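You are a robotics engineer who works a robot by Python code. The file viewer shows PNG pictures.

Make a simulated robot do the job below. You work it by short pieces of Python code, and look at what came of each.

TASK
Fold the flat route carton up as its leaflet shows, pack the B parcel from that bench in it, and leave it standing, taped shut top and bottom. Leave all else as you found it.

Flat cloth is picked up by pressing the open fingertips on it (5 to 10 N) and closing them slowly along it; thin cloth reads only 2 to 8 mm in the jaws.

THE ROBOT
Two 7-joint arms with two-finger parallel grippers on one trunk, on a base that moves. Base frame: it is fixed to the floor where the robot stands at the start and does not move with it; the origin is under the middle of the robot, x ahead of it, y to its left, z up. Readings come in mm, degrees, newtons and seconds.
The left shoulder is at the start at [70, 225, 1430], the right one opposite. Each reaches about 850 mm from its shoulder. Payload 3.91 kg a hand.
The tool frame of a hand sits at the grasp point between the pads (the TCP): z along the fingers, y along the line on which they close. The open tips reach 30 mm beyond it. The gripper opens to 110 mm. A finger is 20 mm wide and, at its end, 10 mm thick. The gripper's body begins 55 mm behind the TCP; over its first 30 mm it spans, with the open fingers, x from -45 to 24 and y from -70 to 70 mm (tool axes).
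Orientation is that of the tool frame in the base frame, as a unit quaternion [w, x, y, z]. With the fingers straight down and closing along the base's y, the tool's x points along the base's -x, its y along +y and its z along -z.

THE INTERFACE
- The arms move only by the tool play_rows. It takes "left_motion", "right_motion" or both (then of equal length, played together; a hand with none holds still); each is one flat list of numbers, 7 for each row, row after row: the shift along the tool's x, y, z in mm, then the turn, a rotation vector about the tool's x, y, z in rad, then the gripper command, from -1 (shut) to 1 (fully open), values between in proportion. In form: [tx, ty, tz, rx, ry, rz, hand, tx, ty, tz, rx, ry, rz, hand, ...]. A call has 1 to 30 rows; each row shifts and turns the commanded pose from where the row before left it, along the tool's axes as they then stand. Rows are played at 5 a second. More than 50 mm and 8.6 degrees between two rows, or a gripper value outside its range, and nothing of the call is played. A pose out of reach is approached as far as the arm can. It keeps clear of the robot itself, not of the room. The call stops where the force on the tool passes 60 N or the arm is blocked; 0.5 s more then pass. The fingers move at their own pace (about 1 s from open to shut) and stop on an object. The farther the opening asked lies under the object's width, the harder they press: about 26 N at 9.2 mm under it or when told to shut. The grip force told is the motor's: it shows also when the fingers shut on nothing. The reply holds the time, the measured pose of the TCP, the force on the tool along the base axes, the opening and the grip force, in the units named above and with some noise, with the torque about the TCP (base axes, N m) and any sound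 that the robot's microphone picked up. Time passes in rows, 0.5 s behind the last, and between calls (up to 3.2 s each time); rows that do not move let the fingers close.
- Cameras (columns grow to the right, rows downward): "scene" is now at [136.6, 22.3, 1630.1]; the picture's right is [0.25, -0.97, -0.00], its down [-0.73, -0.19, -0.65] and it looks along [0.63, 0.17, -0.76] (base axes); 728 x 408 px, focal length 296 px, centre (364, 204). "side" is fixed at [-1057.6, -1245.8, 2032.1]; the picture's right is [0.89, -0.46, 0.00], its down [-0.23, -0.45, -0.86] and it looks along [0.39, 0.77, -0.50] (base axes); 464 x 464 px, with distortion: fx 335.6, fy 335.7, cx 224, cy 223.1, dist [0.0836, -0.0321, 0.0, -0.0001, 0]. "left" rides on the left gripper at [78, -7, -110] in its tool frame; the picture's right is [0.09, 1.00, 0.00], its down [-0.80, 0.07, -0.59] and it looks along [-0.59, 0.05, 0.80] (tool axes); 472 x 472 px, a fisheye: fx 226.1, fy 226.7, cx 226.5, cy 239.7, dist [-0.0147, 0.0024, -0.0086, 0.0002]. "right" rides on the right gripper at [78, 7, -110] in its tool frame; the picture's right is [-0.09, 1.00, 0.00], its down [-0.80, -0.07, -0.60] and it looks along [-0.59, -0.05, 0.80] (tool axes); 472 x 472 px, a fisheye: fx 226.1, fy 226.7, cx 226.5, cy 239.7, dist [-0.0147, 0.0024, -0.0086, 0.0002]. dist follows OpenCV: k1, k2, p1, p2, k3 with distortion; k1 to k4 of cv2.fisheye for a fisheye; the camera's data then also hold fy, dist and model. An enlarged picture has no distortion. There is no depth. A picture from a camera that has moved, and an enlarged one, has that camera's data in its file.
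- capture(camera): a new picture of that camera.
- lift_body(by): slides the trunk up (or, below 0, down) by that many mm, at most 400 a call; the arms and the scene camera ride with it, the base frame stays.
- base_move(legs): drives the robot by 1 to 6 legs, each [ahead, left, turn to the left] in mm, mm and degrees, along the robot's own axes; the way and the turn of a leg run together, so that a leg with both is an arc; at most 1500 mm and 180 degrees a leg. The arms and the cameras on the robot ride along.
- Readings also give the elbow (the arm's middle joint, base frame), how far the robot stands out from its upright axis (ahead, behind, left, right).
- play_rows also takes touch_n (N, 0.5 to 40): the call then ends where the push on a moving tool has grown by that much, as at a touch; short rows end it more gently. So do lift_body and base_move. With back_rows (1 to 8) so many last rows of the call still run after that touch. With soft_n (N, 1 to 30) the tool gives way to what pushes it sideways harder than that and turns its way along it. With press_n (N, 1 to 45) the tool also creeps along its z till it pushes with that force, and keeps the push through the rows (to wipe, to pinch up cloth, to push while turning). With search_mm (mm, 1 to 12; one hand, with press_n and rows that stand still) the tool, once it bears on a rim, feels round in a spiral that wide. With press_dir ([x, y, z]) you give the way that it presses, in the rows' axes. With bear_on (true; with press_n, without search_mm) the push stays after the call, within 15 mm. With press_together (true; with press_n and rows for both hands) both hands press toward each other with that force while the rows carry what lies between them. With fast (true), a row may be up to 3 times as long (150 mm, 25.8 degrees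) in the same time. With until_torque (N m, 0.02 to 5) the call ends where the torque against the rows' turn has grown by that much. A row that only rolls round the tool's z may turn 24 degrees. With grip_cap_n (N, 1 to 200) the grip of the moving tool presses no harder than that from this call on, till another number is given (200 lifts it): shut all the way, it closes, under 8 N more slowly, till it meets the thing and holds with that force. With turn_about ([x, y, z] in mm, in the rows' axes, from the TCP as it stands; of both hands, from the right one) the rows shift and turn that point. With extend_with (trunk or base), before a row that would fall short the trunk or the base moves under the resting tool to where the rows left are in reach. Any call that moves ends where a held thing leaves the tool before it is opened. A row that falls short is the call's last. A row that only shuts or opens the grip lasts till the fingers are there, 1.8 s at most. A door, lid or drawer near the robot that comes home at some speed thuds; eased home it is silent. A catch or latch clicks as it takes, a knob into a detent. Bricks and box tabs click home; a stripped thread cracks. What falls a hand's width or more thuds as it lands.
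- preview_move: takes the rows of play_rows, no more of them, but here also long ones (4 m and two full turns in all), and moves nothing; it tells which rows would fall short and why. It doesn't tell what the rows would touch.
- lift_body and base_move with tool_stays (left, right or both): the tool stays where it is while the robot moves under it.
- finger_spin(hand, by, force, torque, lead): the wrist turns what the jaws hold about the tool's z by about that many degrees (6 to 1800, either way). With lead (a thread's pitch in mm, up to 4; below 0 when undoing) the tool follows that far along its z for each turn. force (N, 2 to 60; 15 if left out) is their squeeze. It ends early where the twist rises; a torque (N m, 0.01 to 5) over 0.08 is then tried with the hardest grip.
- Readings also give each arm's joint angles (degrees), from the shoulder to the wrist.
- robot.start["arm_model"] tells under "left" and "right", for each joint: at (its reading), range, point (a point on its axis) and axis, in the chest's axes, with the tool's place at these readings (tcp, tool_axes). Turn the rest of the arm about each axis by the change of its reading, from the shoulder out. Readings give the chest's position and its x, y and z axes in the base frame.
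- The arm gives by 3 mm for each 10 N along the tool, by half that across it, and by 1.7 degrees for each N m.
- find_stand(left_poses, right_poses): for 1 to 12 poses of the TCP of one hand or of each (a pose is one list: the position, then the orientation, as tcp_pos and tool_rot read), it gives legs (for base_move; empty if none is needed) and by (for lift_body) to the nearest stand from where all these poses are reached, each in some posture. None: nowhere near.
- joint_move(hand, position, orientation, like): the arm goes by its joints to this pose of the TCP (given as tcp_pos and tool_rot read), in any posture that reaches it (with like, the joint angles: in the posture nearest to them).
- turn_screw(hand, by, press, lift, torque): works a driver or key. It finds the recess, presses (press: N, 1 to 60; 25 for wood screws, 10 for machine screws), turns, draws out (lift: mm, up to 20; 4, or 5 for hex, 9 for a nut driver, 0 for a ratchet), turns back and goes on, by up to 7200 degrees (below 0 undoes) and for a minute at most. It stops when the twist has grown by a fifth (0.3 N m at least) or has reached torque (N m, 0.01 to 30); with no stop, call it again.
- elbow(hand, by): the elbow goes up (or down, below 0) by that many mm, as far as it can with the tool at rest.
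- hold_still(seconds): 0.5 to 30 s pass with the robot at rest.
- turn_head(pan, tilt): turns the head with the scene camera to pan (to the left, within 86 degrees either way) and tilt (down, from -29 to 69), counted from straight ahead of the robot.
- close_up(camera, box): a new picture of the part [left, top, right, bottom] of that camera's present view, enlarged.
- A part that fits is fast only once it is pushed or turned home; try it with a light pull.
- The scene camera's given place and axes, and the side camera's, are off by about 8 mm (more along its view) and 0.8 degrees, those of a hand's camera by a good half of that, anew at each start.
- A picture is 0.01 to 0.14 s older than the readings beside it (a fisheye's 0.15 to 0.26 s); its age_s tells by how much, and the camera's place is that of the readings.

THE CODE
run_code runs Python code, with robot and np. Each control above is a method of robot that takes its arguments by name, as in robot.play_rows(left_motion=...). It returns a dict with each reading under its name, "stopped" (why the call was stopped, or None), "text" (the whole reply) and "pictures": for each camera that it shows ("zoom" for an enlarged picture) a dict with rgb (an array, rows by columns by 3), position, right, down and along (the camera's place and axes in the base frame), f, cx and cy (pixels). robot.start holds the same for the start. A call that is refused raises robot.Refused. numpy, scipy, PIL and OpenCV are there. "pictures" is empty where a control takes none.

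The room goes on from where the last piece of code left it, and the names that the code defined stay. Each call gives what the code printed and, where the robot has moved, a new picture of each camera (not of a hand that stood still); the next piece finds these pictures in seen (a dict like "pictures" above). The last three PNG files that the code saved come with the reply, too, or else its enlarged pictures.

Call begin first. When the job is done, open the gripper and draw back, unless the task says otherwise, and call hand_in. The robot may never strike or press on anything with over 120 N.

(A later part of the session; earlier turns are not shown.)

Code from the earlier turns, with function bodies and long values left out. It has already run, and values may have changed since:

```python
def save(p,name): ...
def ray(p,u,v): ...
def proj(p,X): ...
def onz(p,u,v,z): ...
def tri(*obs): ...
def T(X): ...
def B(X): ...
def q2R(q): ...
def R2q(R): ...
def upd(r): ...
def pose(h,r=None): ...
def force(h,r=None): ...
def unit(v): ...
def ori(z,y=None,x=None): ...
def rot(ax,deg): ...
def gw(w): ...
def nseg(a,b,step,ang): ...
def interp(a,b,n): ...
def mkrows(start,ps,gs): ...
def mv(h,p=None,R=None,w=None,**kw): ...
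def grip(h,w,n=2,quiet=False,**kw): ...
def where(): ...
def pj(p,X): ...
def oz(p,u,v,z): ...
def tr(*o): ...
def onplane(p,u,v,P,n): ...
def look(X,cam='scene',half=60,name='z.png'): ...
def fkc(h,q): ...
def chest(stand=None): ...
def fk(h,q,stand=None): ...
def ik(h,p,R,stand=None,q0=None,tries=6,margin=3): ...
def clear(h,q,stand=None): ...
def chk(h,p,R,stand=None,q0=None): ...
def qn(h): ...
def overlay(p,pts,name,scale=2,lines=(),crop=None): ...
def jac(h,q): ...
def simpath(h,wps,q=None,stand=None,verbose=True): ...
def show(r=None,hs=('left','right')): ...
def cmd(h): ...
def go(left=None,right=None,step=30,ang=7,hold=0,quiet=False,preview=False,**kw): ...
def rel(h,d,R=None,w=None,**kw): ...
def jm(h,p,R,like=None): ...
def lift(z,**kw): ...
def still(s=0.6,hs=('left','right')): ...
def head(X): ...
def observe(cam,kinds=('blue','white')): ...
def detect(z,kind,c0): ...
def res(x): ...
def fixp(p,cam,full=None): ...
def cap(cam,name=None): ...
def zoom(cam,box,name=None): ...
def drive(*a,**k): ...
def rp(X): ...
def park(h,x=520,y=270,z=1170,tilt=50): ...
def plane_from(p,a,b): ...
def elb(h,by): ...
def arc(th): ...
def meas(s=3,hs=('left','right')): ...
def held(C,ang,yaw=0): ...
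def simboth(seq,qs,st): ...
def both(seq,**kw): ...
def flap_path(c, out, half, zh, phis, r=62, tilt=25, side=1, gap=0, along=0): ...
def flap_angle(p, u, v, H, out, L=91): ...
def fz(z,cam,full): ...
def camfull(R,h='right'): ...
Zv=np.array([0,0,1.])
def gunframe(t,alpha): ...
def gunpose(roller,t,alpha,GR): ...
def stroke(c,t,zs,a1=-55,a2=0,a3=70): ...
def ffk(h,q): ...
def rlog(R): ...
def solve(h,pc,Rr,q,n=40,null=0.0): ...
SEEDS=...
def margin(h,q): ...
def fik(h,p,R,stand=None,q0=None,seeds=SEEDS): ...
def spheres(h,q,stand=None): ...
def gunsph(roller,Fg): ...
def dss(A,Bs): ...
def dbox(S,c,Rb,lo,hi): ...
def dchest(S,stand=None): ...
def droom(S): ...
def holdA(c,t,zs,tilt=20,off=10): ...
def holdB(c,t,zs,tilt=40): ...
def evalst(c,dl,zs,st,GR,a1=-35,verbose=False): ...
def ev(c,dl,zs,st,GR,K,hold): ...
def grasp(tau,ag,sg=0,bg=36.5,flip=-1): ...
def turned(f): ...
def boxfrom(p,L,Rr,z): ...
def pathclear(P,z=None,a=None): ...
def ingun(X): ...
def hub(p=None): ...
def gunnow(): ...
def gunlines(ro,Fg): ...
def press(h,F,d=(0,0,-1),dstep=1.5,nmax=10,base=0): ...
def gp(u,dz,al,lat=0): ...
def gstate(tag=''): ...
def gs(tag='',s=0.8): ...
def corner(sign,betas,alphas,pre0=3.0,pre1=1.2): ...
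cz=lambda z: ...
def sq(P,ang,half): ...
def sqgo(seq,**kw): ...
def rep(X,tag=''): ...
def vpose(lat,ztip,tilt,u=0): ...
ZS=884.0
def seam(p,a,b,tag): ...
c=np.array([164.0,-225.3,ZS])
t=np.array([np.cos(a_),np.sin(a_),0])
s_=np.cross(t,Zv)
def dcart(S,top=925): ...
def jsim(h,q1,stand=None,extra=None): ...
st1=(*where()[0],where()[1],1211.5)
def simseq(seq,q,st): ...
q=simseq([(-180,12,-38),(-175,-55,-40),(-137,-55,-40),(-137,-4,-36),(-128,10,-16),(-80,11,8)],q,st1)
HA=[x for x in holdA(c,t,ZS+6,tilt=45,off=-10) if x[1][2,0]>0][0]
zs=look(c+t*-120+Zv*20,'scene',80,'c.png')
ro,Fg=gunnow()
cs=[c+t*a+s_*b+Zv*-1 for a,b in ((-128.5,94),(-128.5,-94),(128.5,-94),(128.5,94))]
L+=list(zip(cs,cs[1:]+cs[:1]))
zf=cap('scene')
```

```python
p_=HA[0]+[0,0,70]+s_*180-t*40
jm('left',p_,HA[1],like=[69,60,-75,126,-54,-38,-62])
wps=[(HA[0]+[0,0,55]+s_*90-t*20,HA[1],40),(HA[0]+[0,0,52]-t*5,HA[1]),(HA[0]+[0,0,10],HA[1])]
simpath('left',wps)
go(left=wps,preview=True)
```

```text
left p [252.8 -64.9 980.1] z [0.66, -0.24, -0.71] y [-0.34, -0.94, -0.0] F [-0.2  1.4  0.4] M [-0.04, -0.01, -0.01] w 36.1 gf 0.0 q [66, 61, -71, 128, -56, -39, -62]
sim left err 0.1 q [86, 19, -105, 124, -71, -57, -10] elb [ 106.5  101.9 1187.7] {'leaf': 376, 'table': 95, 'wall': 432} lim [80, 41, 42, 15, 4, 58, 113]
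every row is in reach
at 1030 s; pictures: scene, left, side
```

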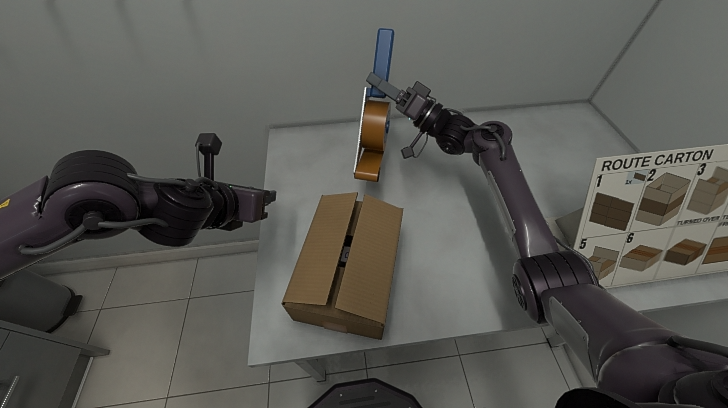

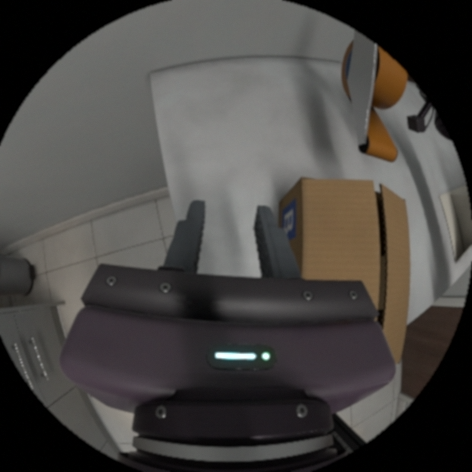

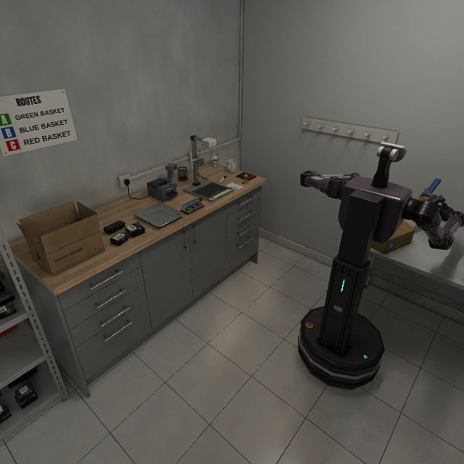

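```python
r=go(left=wps[:2],step=15,hold=2)
if not r['bad']:
    r=go(left=[(HA[0]+[0,0,4],HA[1])],step=6,hold=3)
    still(0.6,('left',)); press('left',17)
zs=look(c+t*-80+Zv*10,'scene',100,'c.png'); zl=cap('left','b.png')
```

```text
left p [ 158.  -225.   962.8] z [0.66, -0.24, -0.71] y [-0.34, -0.94, 0.0] F [-0.7  0.6  0.6] M [-0.06, -0.02, -0.03] w 40.0 gf 0.1 q [90, 17, -98, 127, -84, -50, 0]
left p [ 153.1 -223.6  917.9] z [0.67, -0.24, -0.7] y [-0.34, -0.94, -0.0] F [-0.2  0.6  4.5] M [-0.01, -0.06, -0.01] w 40.1 gf 0.2 q [95, 13, -114, 125, -69, -54, 0]
left p [ 153.1 -223.6  917.9] z [0.67, -0.24, -0.7] y [-0.34, -0.94, -0.0] F [ 0.1 -0.   4.8] M [-0.03, -0.02, 0.04] w 40.1 gf 0.0 q [96, 13, -114, 125, -69, -54, 0]
left press [ 152.8 -222.2  911.2] [ 1.1 -0.2 17.8]
at 1043 s; pictures: scene, left, side, c.png, b.png
```

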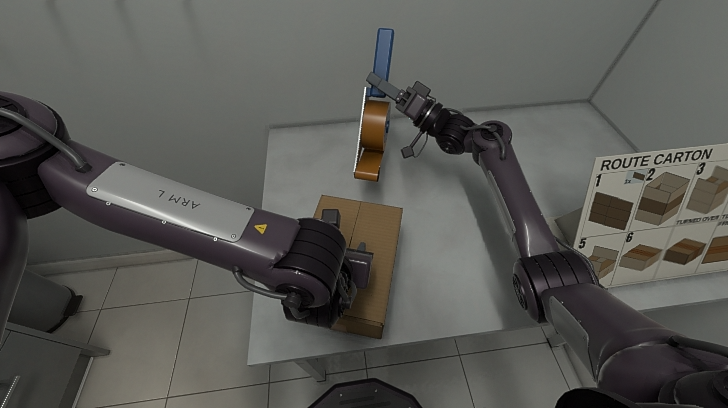

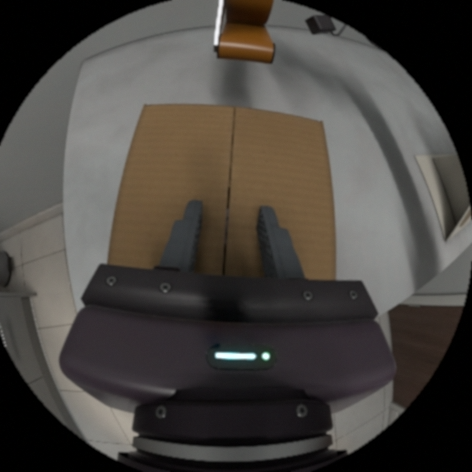

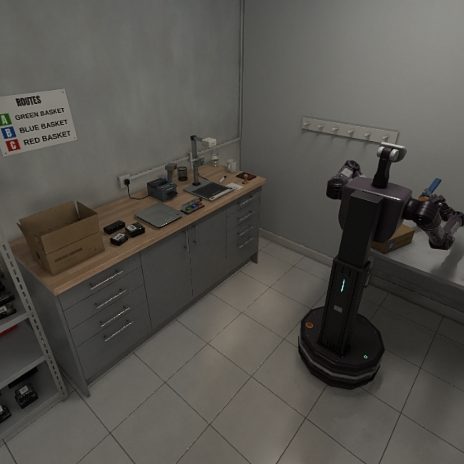

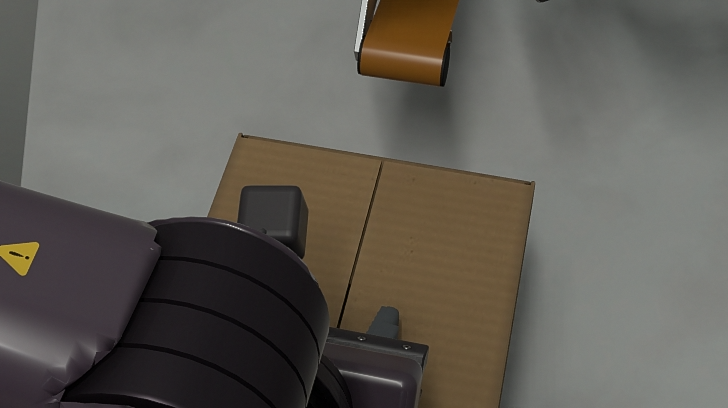

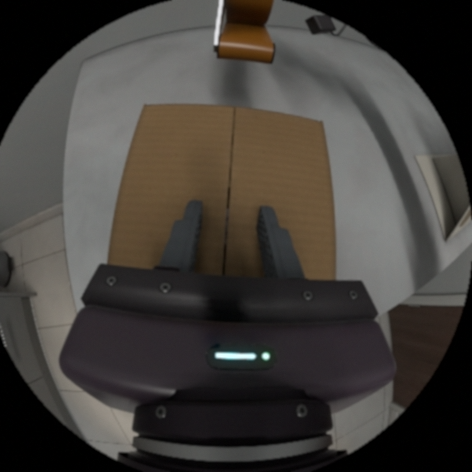

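```python
LAT=3.5
def g2(u,dz,al): return gp(u,dz,al,LAT)
r=go(right=[g2(-156,5,-38)],step=8,quiet=True,hold=1); gs()
zs=look(c+t*-125,'scene',50,'c.png'); zl=zoom('left',[170,30,310,170],'b.png')
ro,Fg=gunnow(); print(ro)
```

```text
roller u -155.2 lat 4.3 dz 6.4 al -37.9 Ft 0.2 Fs 0.2 Fz 0.3 Ms -0.12 w 21.9 | L Ft 0.6 Fz 17.2 [35, 17, -10, 56, -48, 35, 56]
[ 311.4 -274.   890.4]
at 1047 s; pictures: scene, right, side, c.png, b.png
```

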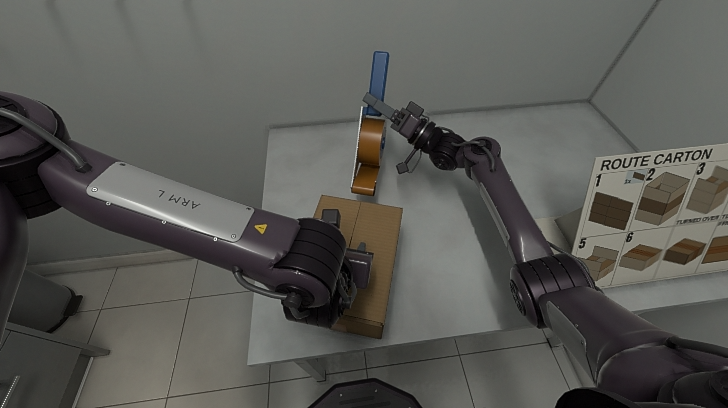

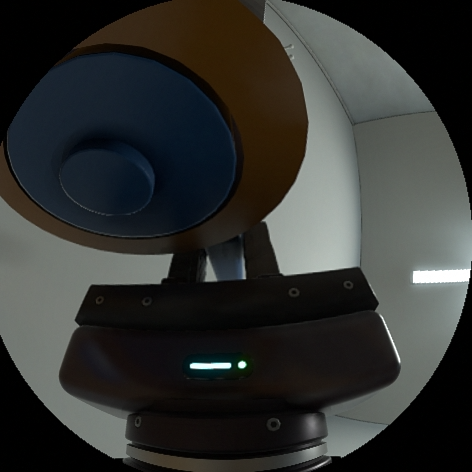

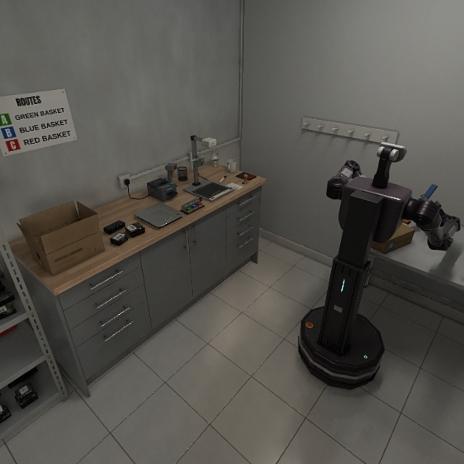

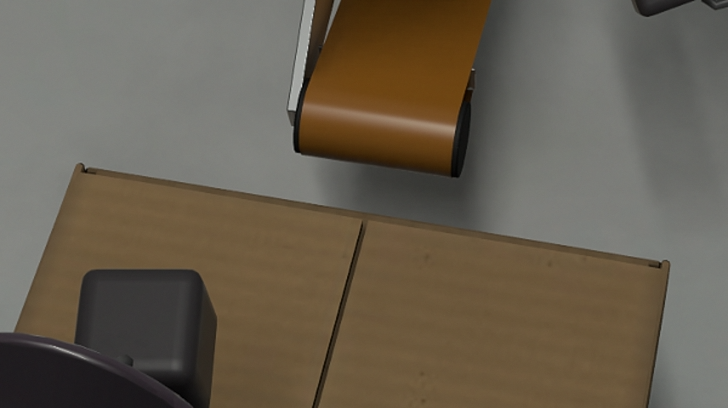

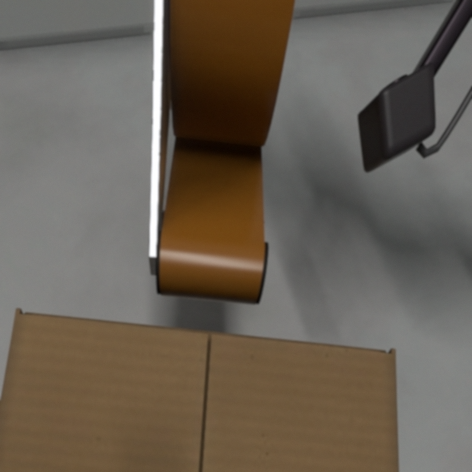

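```python
r=go(right=[g2(-154,-25,-39),g2(-153,-55,-40)],step=8,quiet=True,hold=1); gs()
print(droom(spheres('right',qn('right'))))
for u in (-147,-144,-142,-140,-138.5,-137,-135.5,-134):
    r=go(right=[g2(u,-55,-40)],step=3,quiet=True); gs(u,0.6)
    if r['bad'] or -(force('right')@t)>4.3: break
u_w=u; print(hub())
```

```text
roller u -153.2 lat 3.4 dz -54.6 al -39.9 Ft -0.5 Fs 0.3 Fz -0.7 Ms -0.12 w 21.9 | L Ft -0.2 Fz 17.5 [39, 17, -18, 41, -48, 45, 51]
{'leaf': 96, 'table': 52, 'wall': 222}
-147 roller u -148.3 lat 5.4 dz -54.5 al -39.9 Ft -0.7 Fs -0.1 Fz -0.1 Ms -0.11 w 21.9 | L Ft 0.4 Fz 17.6 [37, 16, -17, 44, -48, 44, 51]
-144 roller u -144.6 lat 4.2 dz -54.4 al -39.8 Ft -0.4 Fs -0.1 Fz -0.3 Ms -0.15 w 21.9 | L Ft -0.9 Fz 18.1 [36, 16, -16, 45, -48, 43, 51]
-142 roller u -142.0 lat 4.6 dz -54.7 al -39.8 Ft 0.3 Fs -0.6 Fz -0.8 Ms -0.12 w 21.9 | L Ft -0.2 Fz 18.3 [36, 16, -16, 46, -48, 43, 51]
-140 roller u -141.1 lat 3.9 dz -55.0 al -39.7 Ft -0.3 Fs -0.5 Fz -0.3 Ms -0.23 w 21.9 | L Ft 0.2 Fz 18.1 [35, 16, -15, 47, -48, 42, 51]
-138.5 roller u -140.5 lat 4.7 dz -55.9 al -39.4 Ft -2.3 Fs -1.2 Fz 0.6 Ms -0.38 w 21.9 | L Ft 1.2 Fz 17.9 [35, 16, -15, 47, -48, 42, 51]
-137 roller u -140.6 lat 4.8 dz -56.6 al -39.0 Ft -4.9 Fs -0.5 Fz 0.0 Ms -0.59 w 21.9 | L Ft 0.5 Fz 18.1 [35, 16, -15, 48, -48, 42, 50]
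([122.3, 146.0], [8, 53, 228, 183, 31456])
at 1057 s; pictures: scene, right, side
```

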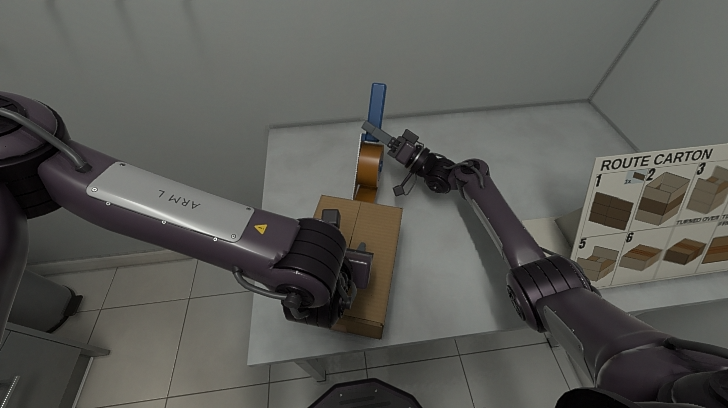

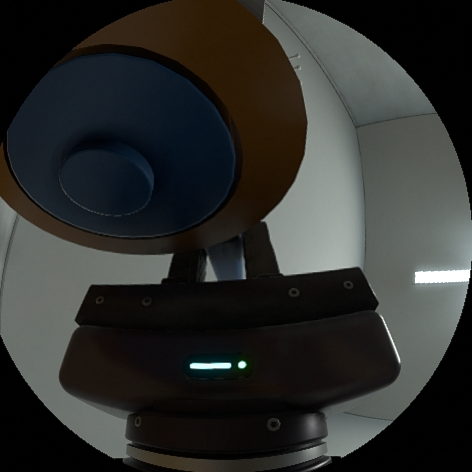

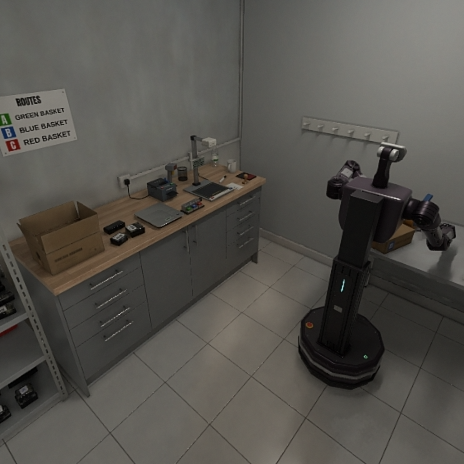

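```python
for dz,al in ((-45,-40),(-32,-39),(-18,-38),(-4,-36)):
    r=go(right=[g2(-137,dz,al)],step=4,quiet=True); gs(dz,0.6)
    if r['bad'] or np.linalg.norm(force('right'))>20: break
zl=zoom('left',[170,30,310,170],'b.png')
```

```text
-45 roller u -139.4 lat 3.4 dz -47.1 al -39.2 Ft -4.4 Fs -0.1 Fz -0.1 Ms -0.64 w 21.9 | L Ft -0.3 Fz 17.8 [34, 16, -14, 50, -48, 41, 52]
-32 roller u -140.1 lat 4.6 dz -34.2 al -38.2 Ft -3.8 Fs 0.1 Fz -0.5 Ms -0.58 w 21.9 | L Ft -0.0 Fz 17.5 [32, 17, -12, 54, -48, 38, 52]
-18 roller u -139.2 lat 4.1 dz -19.0 al -37.3 Ft -4.3 Fs 0.5 Fz -0.3 Ms -0.69 w 21.9 | L Ft 0.4 Fz 17.6 [31, 16, -10, 58, -48, 36, 53]
-4 roller u -139.4 lat 4.0 dz -3.9 al -35.5 Ft -3.5 Fs -0.4 Fz -0.3 Ms -0.62 w 21.9 | L Ft 0.9 Fz 18.6 [30, 17, -9, 62, -48, 34, 54]
at 1064 s; pictures: scene, right, side, b.png
```

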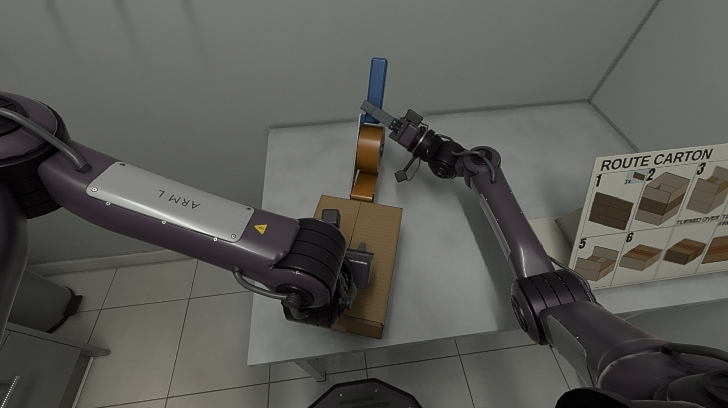

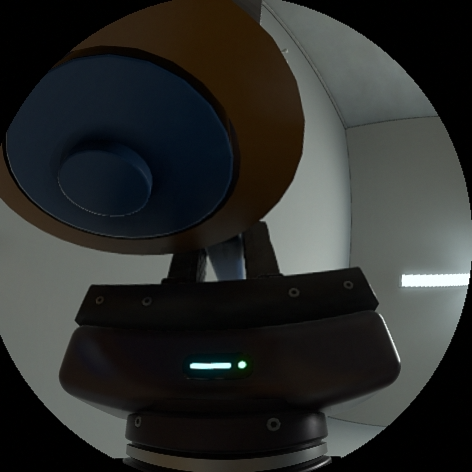

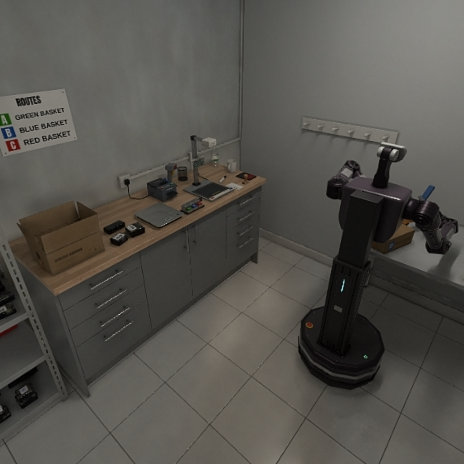

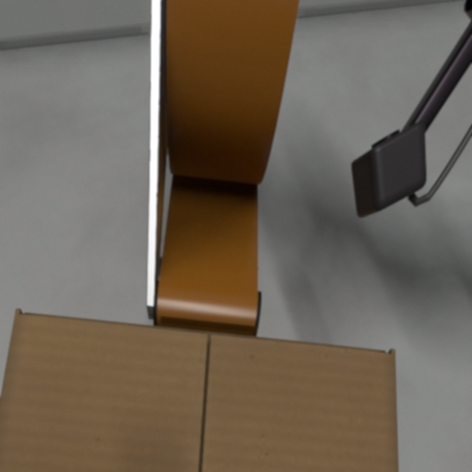

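```python
for u,dz,al in corner(-1,[20,40,59,61,75,90],[-31,-26,-21,-16,-12,-8]):
    r=go(right=[g2(u,dz,al)],step=3,ang=3,quiet=True); gs('%.1f %.1f'%(u,dz),0.6)
    if r['bad'] or np.linalg.norm(force('right'))>20: break
zl=zoom('left',[170,30,310,170],'b.png'); print(hub())
```

```text
-137.3 -0.8 roller u -138.7 lat 4.5 dz -0.2 al -30.6 Ft -4.5 Fs -0.4 Fz 0.1 Ms -0.41 w 21.9 | L Ft 0.1 Fz 17.3 [30, 17, -9, 66, -48, 34, 52]
-136.0 2.3 roller u -138.5 lat 5.6 dz 3.6 al -25.9 Ft -2.3 Fs 0.3 Fz 1.4 Ms -0.40 w 21.9 | L Ft -0.2 Fz 17.7 [28, 18, -9, 71, -47, 34, 49]
-133.7 4.7 roller u -134.3 lat 5.7 dz 7.0 al -21.0 Ft -2.2 Fs -0.5 Fz 3.0 Ms -0.14 w 21.9 | L Ft -0.2 Fz 17.8 [26, 19, -9, 74, -47, 35, 47]
-126.5 8.9 roller u -129.5 lat 5.1 dz 10.6 al -15.5 Ft -5.0 Fs 0.6 Fz 2.8 Ms -0.53 w 21.9 | L Ft -0.5 Fz 18.1 [24, 20, -9, 80, -47, 35, 44]
-124.2 10.1 roller u -122.6 lat 5.5 dz 13.6 al -12.7 Ft -2.5 Fs -0.0 Fz 6.9 Ms 0.25 w 21.9 | L Ft -0.8 Fz 17.6 [22, 20, -9, 83, -46, 34, 42]
-121.5 10.8 roller u -119.7 lat 4.1 dz 13.6 al -8.9 Ft 0.6 Fs 0.0 Fz 3.8 Ms 0.42 w 21.9 | L Ft -0.3 Fz 16.5 [21, 21, -9, 86, -46, 35, 40]
([123.0, 144.7], [9, 51, 229, 184, 31039])
at 1078 s; pictures: scene, right, side, b.png
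```

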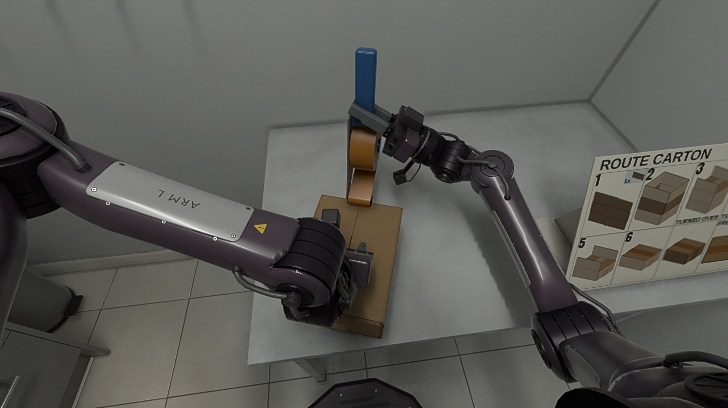

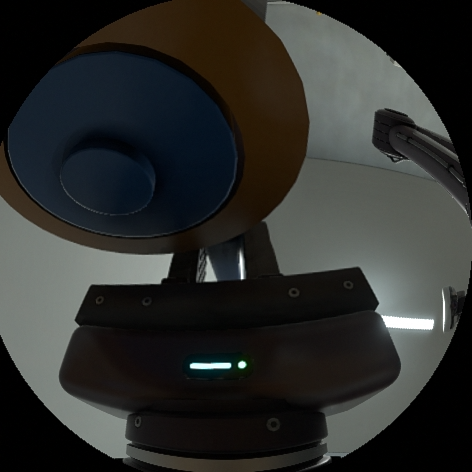

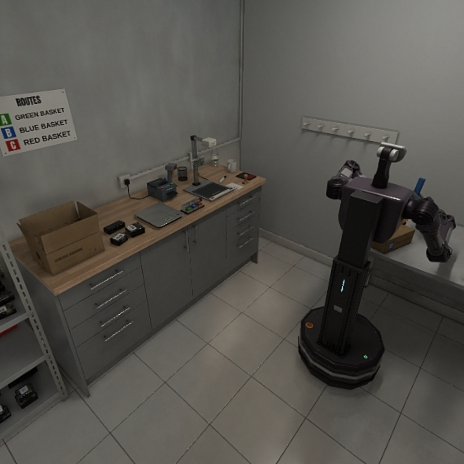

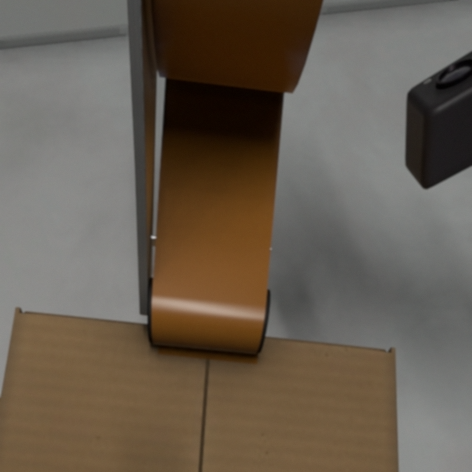

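```python
dzc=10.0
for u,al in ((-115,-5),(-105,-1),(-92,4),(-80,8)):
    r=go(right=[g2(u,dzc,al)],step=4,ang=3,quiet=True); gs('%.1f %.1f'%(u,dzc),0.6)
    fz_=force('right')[2]+3.9
    dzc+=float(np.clip((fz_-8)/5,-0.8,0.8))
    if r['bad'] or np.linalg.norm(force('right'))>20: break
zs=look(c+t*-105,'scene',50,'c.png'); zl=zoom('left',[150,40,320,210],'b.png'); print(hub(),dzc)
```

```text
-115.0 10.0 roller u -112.2 lat 4.6 dz 13.0 al -5.7 Ft -0.6 Fs -0.5 Fz 6.7 Ms 0.29 w 21.9 | L Ft 0.4 Fz 17.6 [19, 21, -9, 90, -46, 35, 38]
-105.0 9.7 roller u -101.0 lat 3.5 dz 13.2 al -2.0 Ft -0.5 Fs 0.3 Fz 7.1 Ms 0.29 w 21.9 | L Ft -0.2 Fz 16.8 [16, 22, -9, 94, -45, 35, 35]
-92.0 9.6 roller u -89.3 lat 6.2 dz 13.7 al 3.3 Ft -0.7 Fs -0.0 Fz 8.5 Ms 0.17 w 21.9 | L Ft -0.3 Fz 17.0 [13, 23, -10, 99, -44, 35, 31]
-80.0 9.7 roller u -77.2 lat 6.3 dz 13.1 al 7.7 Ft -1.4 Fs -0.1 Fz 7.1 Ms 0.04 w 21.9 | L Ft 0.1 Fz 17.1 [10, 24, -10, 104, -44, 35, 28]
([122.4, 144.6], [8, 51, 230, 184, 30760]) 9.48
at 1088 s; pictures: scene, right, side, c.png, b.png
```

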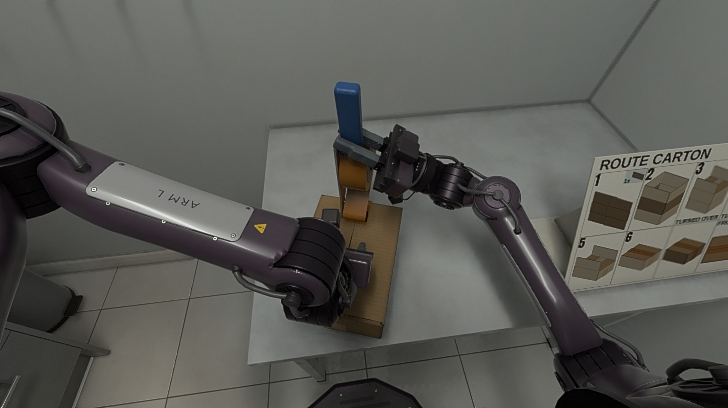

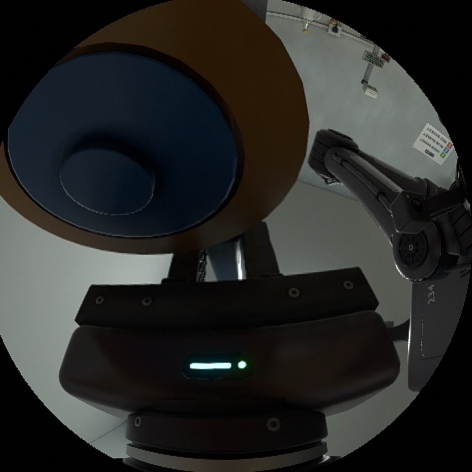

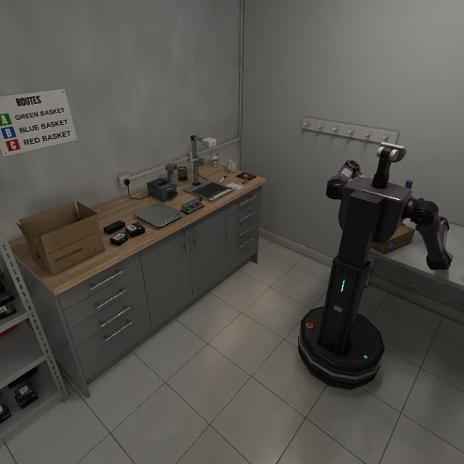

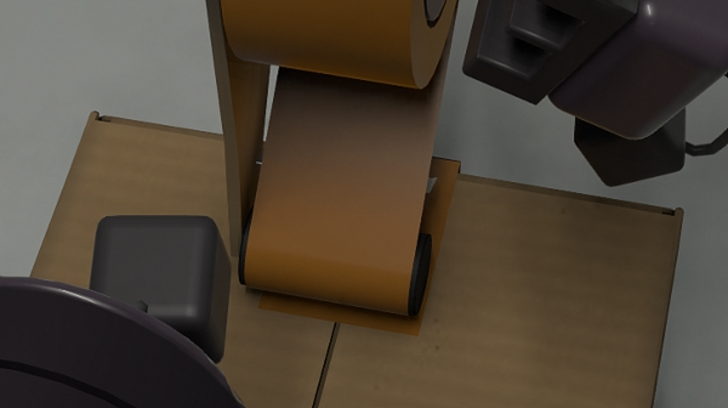

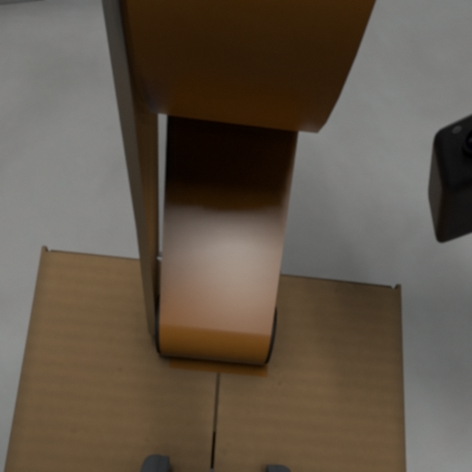

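```python
r=go(left=[(HA[0]+[0,0,12]+t*3,HA[1])],step=3,hold=2,quiet=True); gs()
wps=[(HA[0]+[0,0,40]+t*8,HA[1]),(HA[0]+[0,0,55]+s_*90+t*5,HA[1]),(HA[0]+[0,0,70]+s_*190-t*10,HA[1])]
simpath('left',wps)
r=go(left=wps,step=12,hold=2); gs()
zs=look(c+t*-20,'scene',110,'c.png')
```

```text
roller u -77.1 lat 5.9 dz 13.1 al 7.5 Ft -0.5 Fs -0.3 Fz 8.4 Ms 0.08 w 21.9 | L Ft -0.1 Fz 0.5 [9, 24, -10, 104, -44, 35, 28]
sim left err 0.0 q [108, 64, -119, 133, -40, -33, -55] elb [ -40.7  286.1 1249.3] {'leaf': 380, 'table': 112, 'wall': 442} lim [62, 37, 28, 9, 10, 64, 117]
left p [226.4 -47.4 982.5] z [0.67, -0.24, -0.7] y [-0.34, -0.94, -0.0] F [-0.  -0.6  0.5] M [0.01, 0.02, 0.0] w 40.0 gf 0.0 q [110, 64, -122, 134, -39, -34, -54]
 roller u -76.7 lat 7.6 dz 12.2 al 7.4 Ft -1.1 Fs -0.4 Fz 7.9 Ms 0.14 w 21.9 | L Ft -0.3 Fz -0.1 [9, 24, -10, 104, -44, 35, 28]
at 1097 s; pictures: scene, left, side, c.png
```

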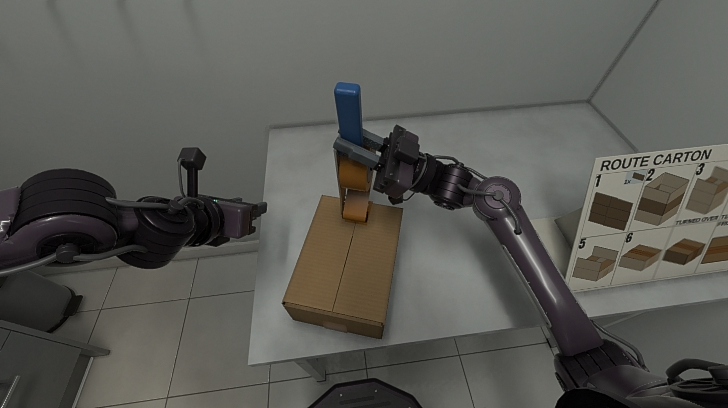

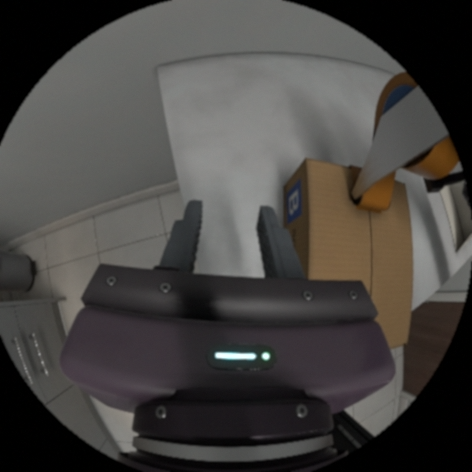

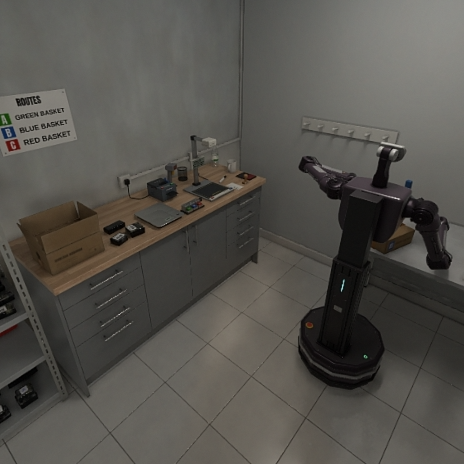

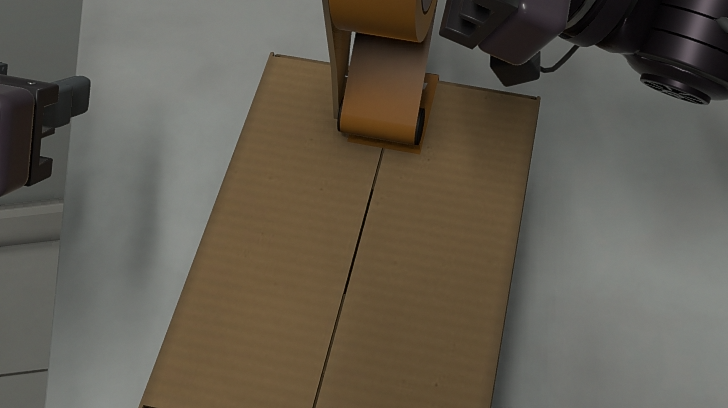

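```python
drive(-427,-202,0,tool_stays='right'); gs()
print(droom(spheres('right',qn('right'))),hub())
head(c+t*30)
HB=holdB(c,t,ZS+1); HB=(HB[0]+t*25,HB[1]); print(HB)
for off in ([0,0,0],[0,0,60]+s_*40,[0,0,80]+s_*90):
    m,ql=fik('left',HB[0]+off,HB[1],seeds=SEEDS[:3]); print(np.round(off),round(m),np.round(ql),jsim('left',ql))
```

```text
at (array([-426.1, -205.2]), -0.09999999999999787, 1213.6) None
 roller u -75.6 lat 7.1 dz 12.9 al 6.4 Ft 0.6 Fs -0.2 Fz 2.7 Ms 0.11 w 21.9 | L Ft 0.1 Fz 0.2 [48, 18, -29, 53, -46, 50, 22]
{'leaf': 133, 'table': 163, 'wall': 387} ([122.1, 144.3], [9, 52, 229, 184, 30383])
(array([ 171.6, -131. ,  914. ]), array([[ 0.3,  0.9, -0.2],
       [ 0.7, -0.3, -0.6],
       [-0.6, -0. , -0.8]]))
[0 0 0] 25 [  90.   16. -114.   46.  -59.   55.   21.] {'leaf': 520, 'table': 118, 'wall': 426, 'cart': -5, 'other': 160}
[14. 38. 60.] 25 [  99.   18. -122.   46.  -58.   65.   22.] {'leaf': 557, 'table': 136, 'wall': 413, 'cart': 48, 'other': 171}
[31. 85. 80.] 12 [ 102.   17. -135.   41.  -49.   77.   25.] {'leaf': 569, 'table': 124, 'wall': 396, 'cart': 48, 'other': 214}
at 1103 s; pictures: scene, left, side
```

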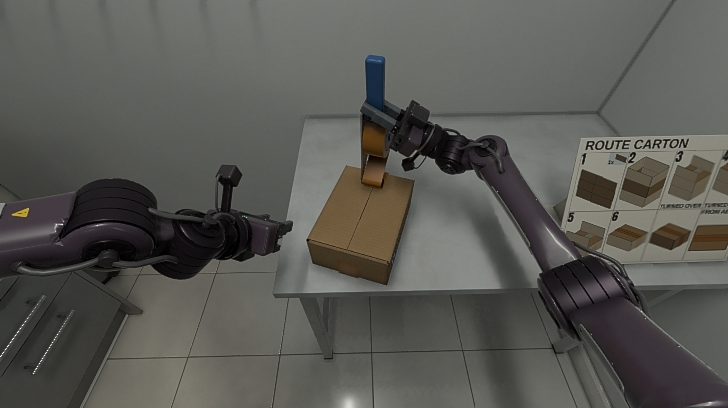

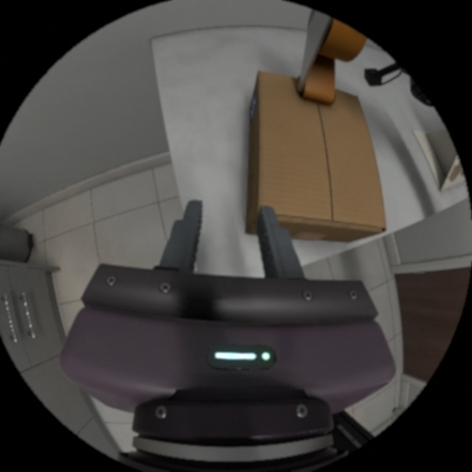

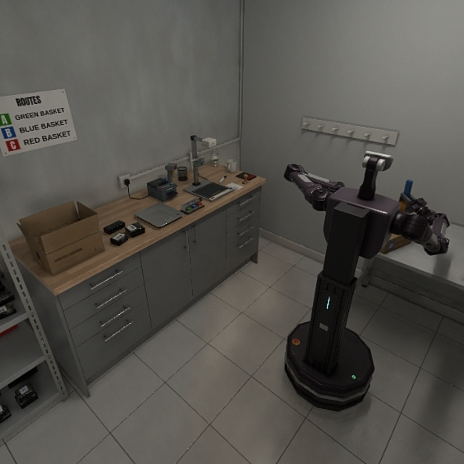

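```python
r=go(right=[g2(-76,10.5,8)],step=2,ang=2,quiet=True); gs()
wps=[(HB[0]+[0,0,70]+s_*40,HB[1],90),(HB[0]+[0,0,8],HB[1])]
q=simpath('left',wps)
r=go(left=wps,preview=True)
```

```text
roller u -75.5 lat 4.1 dz 12.5 al 8.3 Ft 0.2 Fs -0.8 Fz 6.2 Ms 0.11 w 21.9 | L Ft 0.3 Fz -0.5 [48, 19, -29, 54, -46, 51, 20]
sim left err 0.1 q [88, 14, -106, 40, -71, 51, 11] elb [ -64.3   73.5 1196.1] {'leaf': 502, 'table': 95, 'wall': 417} lim [59, 37, 27, 12, 10, 51, 126]
every row is in reach
at 1106 s; pictures: scene, right, side
```

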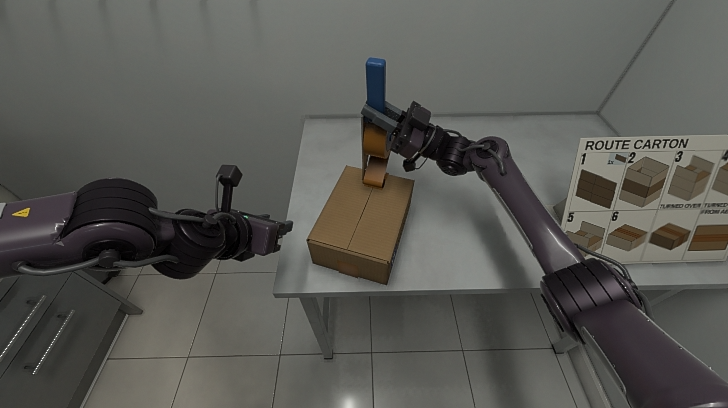

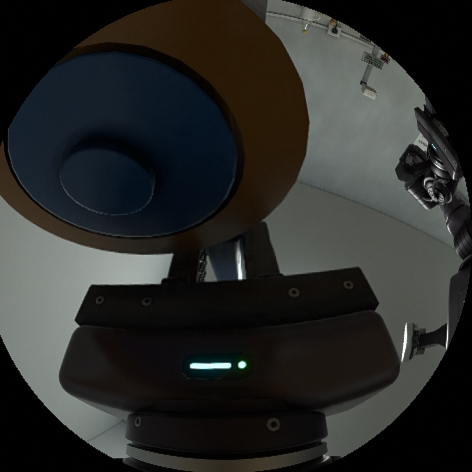

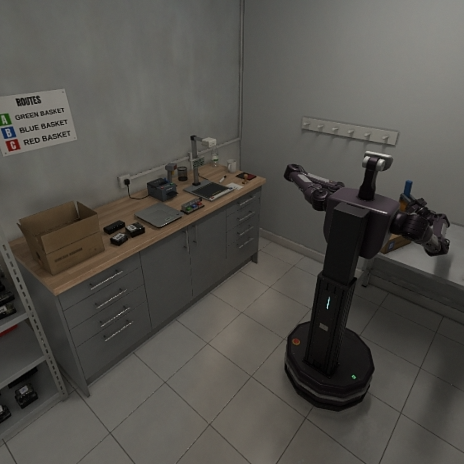

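```python
r=go(left=wps[:1],step=15,ang=5,hold=2)
if not r['bad']:
    r=go(left=wps[1:],step=10,hold=3); still(0.6,('left',)); press('left',13); gs()
zs=look(c+t*0,'scene',80,'c.png')
```

```text
left p [185.7 -92.5 984.2] z [-0.22, -0.61, -0.77] y [0.94, -0.34, 0.0] F [-0.1 -0.7  0.1] M [0.03, -0.04, 0.0] w 90.3 gf 0.0 q [98, 18, -114, 45, -70, 60, 14]
left p [ 170.6 -129.8  921.3] z [-0.22, -0.61, -0.76] y [0.94, -0.34, 0.0] F [-0.3  0.2  1. ] M [0.01, 0.02, -0.02] w 90.3 gf 0.0 q [89, 18, -107, 49, -64, 50, 18]
left p [ 170.9 -129.7  921. ] z [-0.22, -0.61, -0.76] y [0.94, -0.34, 0.0] F [ 0.3  0.4 -0.7] M [-0.0, -0.03, 0.01] w 90.3 gf 0.2 q [89, 18, -107, 48, -64, 50, 18]
left press [ 171.2 -129.8  913.4] [-4.5  2.2 14.7]
 roller u -76.5 lat 3.6 dz 13.5 al 8.4 Ft -0.2 Fs 0.1 Fz 4.7 Ms 0.11 w 21.9 | L Ft 4.7 Fz 13.2 [48, 19, -29, 55, -46, 51, 20]
at 1124 s; pictures: scene, left, side, c.png
```

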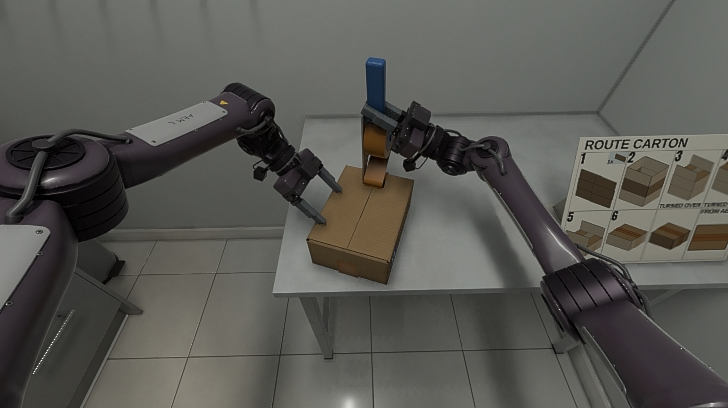

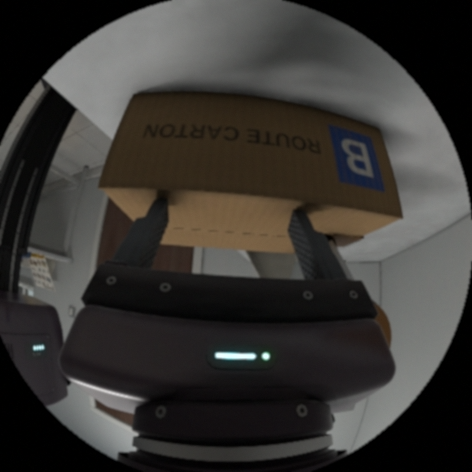

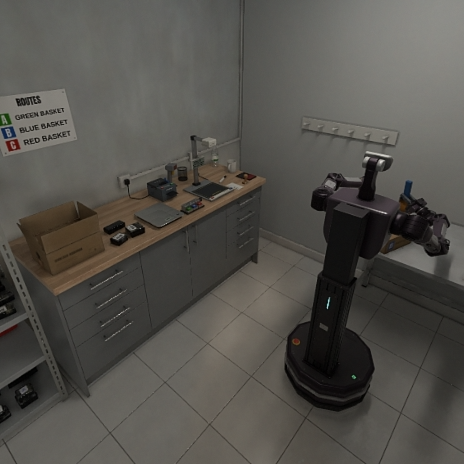

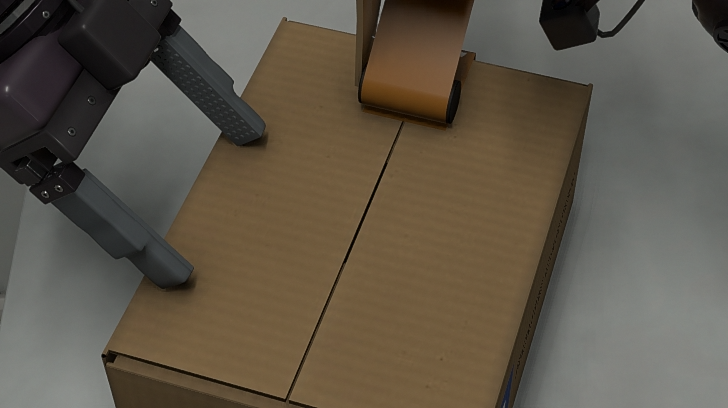

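```python
for u,v in ((403,122),(345,265),(287,401),(102,355),(283,18),(592,85)): X=oz(zs,u,v,ZS); print('u %.1f lat %.1f'%((X-c)@t,(X-c)@s_))
st2=(*where()[0],where()[1],where()[2])
q=simseq([(0,11,18),(105,11,30),(130,8,54),(136,-4,72),(136,-60,80),(138.5,-60,55),(138.5,-60,42),(152,-60,38),(175,-60,55),(185,-60,78)],qn('right'),st2)
LAT=3.0; dzc=9.8
for u in range(-62,106,14):
    al=8+(u+76)/(106+76)*22
    r=go(right=[g2(u,dzc,al)],step=5,ang=3,quiet=True); gs('%.1f %.1f'%(u,dzc),0.5)
    fz_=force('right')[2]+3.9
    dzc+=float(np.clip((fz_-8)/6,-0.7,0.7))
    if r['bad'] or np.linalg.norm(force('right'))>20: break
print(hub(),dzc); zs=look(c+t*30,'scene',95,'c.png')
```

```text
u -63.0 lat -1.3
u 40.7 lat -2.3
u 124.1 lat -1.9
u 127.0 lat 90.4
u -122.9 lat 90.6
u -122.9 lat -94.2
(0, 11, 18) err 0.0 [30, 22, -24, 82, -43, 41, 15] 33 {'leaf': 176, 'table': 161, 'wall': 487} gun table 90 cart 55 chest 344
(105, 11, 30) err 0.0 [12, 26, -26, 109, -38, 32, 5] 35 {'leaf': 257, 'table': 163, 'wall': 517} gun table 91 cart 57 chest 192
(130, 8, 54) err 0.0 [8, 33, -36, 116, -37, 29, -22] 27 {'leaf': 293, 'table': 154, 'wall': 487} gun table 89 cart 54 chest 78
(136, -4, 72) err 0.0 [8, 36, -45, 115, -37, 26, -45] 28 {'leaf': 300, 'table': 133, 'wall': 474} gun table 77 cart 49 chest 25
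(136, -60, 80) err 0.0 [10, 35, -52, 105, -36, 29, -62] 39 {'leaf': 288, 'table': 75, 'wall': 480} gun table 20 cart 38 chest 28
(138, -60, 55) err 0.0 [6, 32, -41, 107, -38, 34, -34] 36 {'leaf': 283, 'table': 87, 'wall': 492} gun table 21 cart 15 chest 66
(138, -60, 42) err 0.0 [5, 29, -35, 106, -38, 36, -19] 37 {'leaf': 274, 'table': 90, 'wall': 504} gun table 21 cart 1 chest 112
(152, -60, 38) err 0.0 [4, 28, -34, 108, -38, 35, -16] 36 {'leaf': 279, 'table': 92, 'wall': 508} gun table 20 cart 9 chest 115
(175, -60, 55) err 0.0 [2, 33, -42, 112, -36, 31, -36] 32 {'leaf': 306, 'table': 98, 'wall': 491} gun table 21 cart 52 chest 32
(185, -60, 78) err 0.0 [4, 35, -53, 110, -35, 25, -63] 34 {'leaf': 319, 'table': 101, 'wall': 481} gun table 22 cart 85 chest 5
-62.0 9.8 roller u -61.7 lat 1.9 dz 12.4 al 10.4 Ft -0.1 Fs 0.2 Fz 6.1 Ms 0.03 w 21.9 | L Ft 4.9 Fz 13.8 [44, 20, -28, 60, -46, 49, 20]
-48.0 9.5 roller u -48.6 lat 1.1 dz 14.3 al 12.0 Ft -1.0 Fs -0.1 Fz 7.2 Ms 0.02 w 21.9 | L Ft 5.5 Fz 14.0 [40, 20, -26, 67, -45, 46, 19]
-34.0 9.4 roller u -34.5 lat 1.8 dz 13.0 al 13.8 Ft -0.6 Fs 0.8 Fz 8.6 Ms -0.03 w 21.9 | L Ft 4.0 Fz 13.5 [36, 21, -25, 72, -44, 44, 18]
-20.0 9.5 roller u -21.0 lat 0.4 dz 12.2 al 15.7 Ft -0.4 Fs 0.9 Fz 7.1 Ms -0.12 w 21.9 | L Ft 5.1 Fz 14.5 [33, 22, -24, 77, -44, 43, 17]
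-6.0 9.3 roller u -6.2 lat 1.2 dz 12.6 al 17.4 Ft -1.0 Fs -0.1 Fz 9.2 Ms -0.21 w 21.9 | L Ft 3.7 Fz 14.0 [31, 22, -24, 81, -43, 42, 16]
8.0 9.5 roller u 7.7 lat 1.3 dz 12.3 al 18.9 Ft -1.5 Fs 0.4 Fz 6.8 Ms -0.15 w 21.9 | L Ft 3.6 Fz 14.2 [28, 23, -23, 86, -42, 40, 16]
22.0 9.3 roller u 21.2 lat 1.9 dz 11.5 al 20.9 Ft 0.0 Fs -0.5 Fz 7.0 Ms -0.22 w 21.9 | L Ft 2.8 Fz 13.8 [25, 23, -23, 90, -42, 39, 14]
36.0 9.1 roller u 34.7 lat 1.4 dz 11.6 al 22.5 Ft -0.8 Fs 0.4 Fz 7.5 Ms -0.22 w 21.9 | L Ft 4.1 Fz 14.1 [22, 24, -24, 94, -41, 38, 13]
50.0 9.1 roller u 46.6 lat 1.9 dz 12.6 al 24.4 Ft -1.1 Fs 0.4 Fz 8.1 Ms -0.28 w 21.9 | L Ft 3.0 Fz 13.3 [20, 24, -24, 97, -40, 37, 11]
64.0 9.1 roller u 62.3 lat 0.7 dz 11.9 al 26.3 Ft -0.6 Fs -0.1 Fz 8.9 Ms -0.36 w 21.9 | L Ft 3.2 Fz 13.0 [18, 25, -24, 101, -40, 36, 10]
78.0 9.2 roller u 76.6 lat 0.1 dz 12.2 al 27.8 Ft 0.6 Fs 0.6 Fz 6.8 Ms -0.28 w 21.9 | L Ft 3.9 Fz 13.9 [16, 26, -25, 104, -39, 34, 8]
92.0 9.0 roller u 90.2 lat 2.3 dz 12.3 al 29.4 Ft -0.4 Fs 0.1 Fz 5.9 Ms -0.30 w 21.9 | L Ft 1.4 Fz 15.5 [13, 26, -25, 107, -38, 33, 6]
([120.7, 144.7], [8, 52, 228, 184, 30452]) 8.666666666666666
at 1144 s; pictures: scene, right, side, c.png
```

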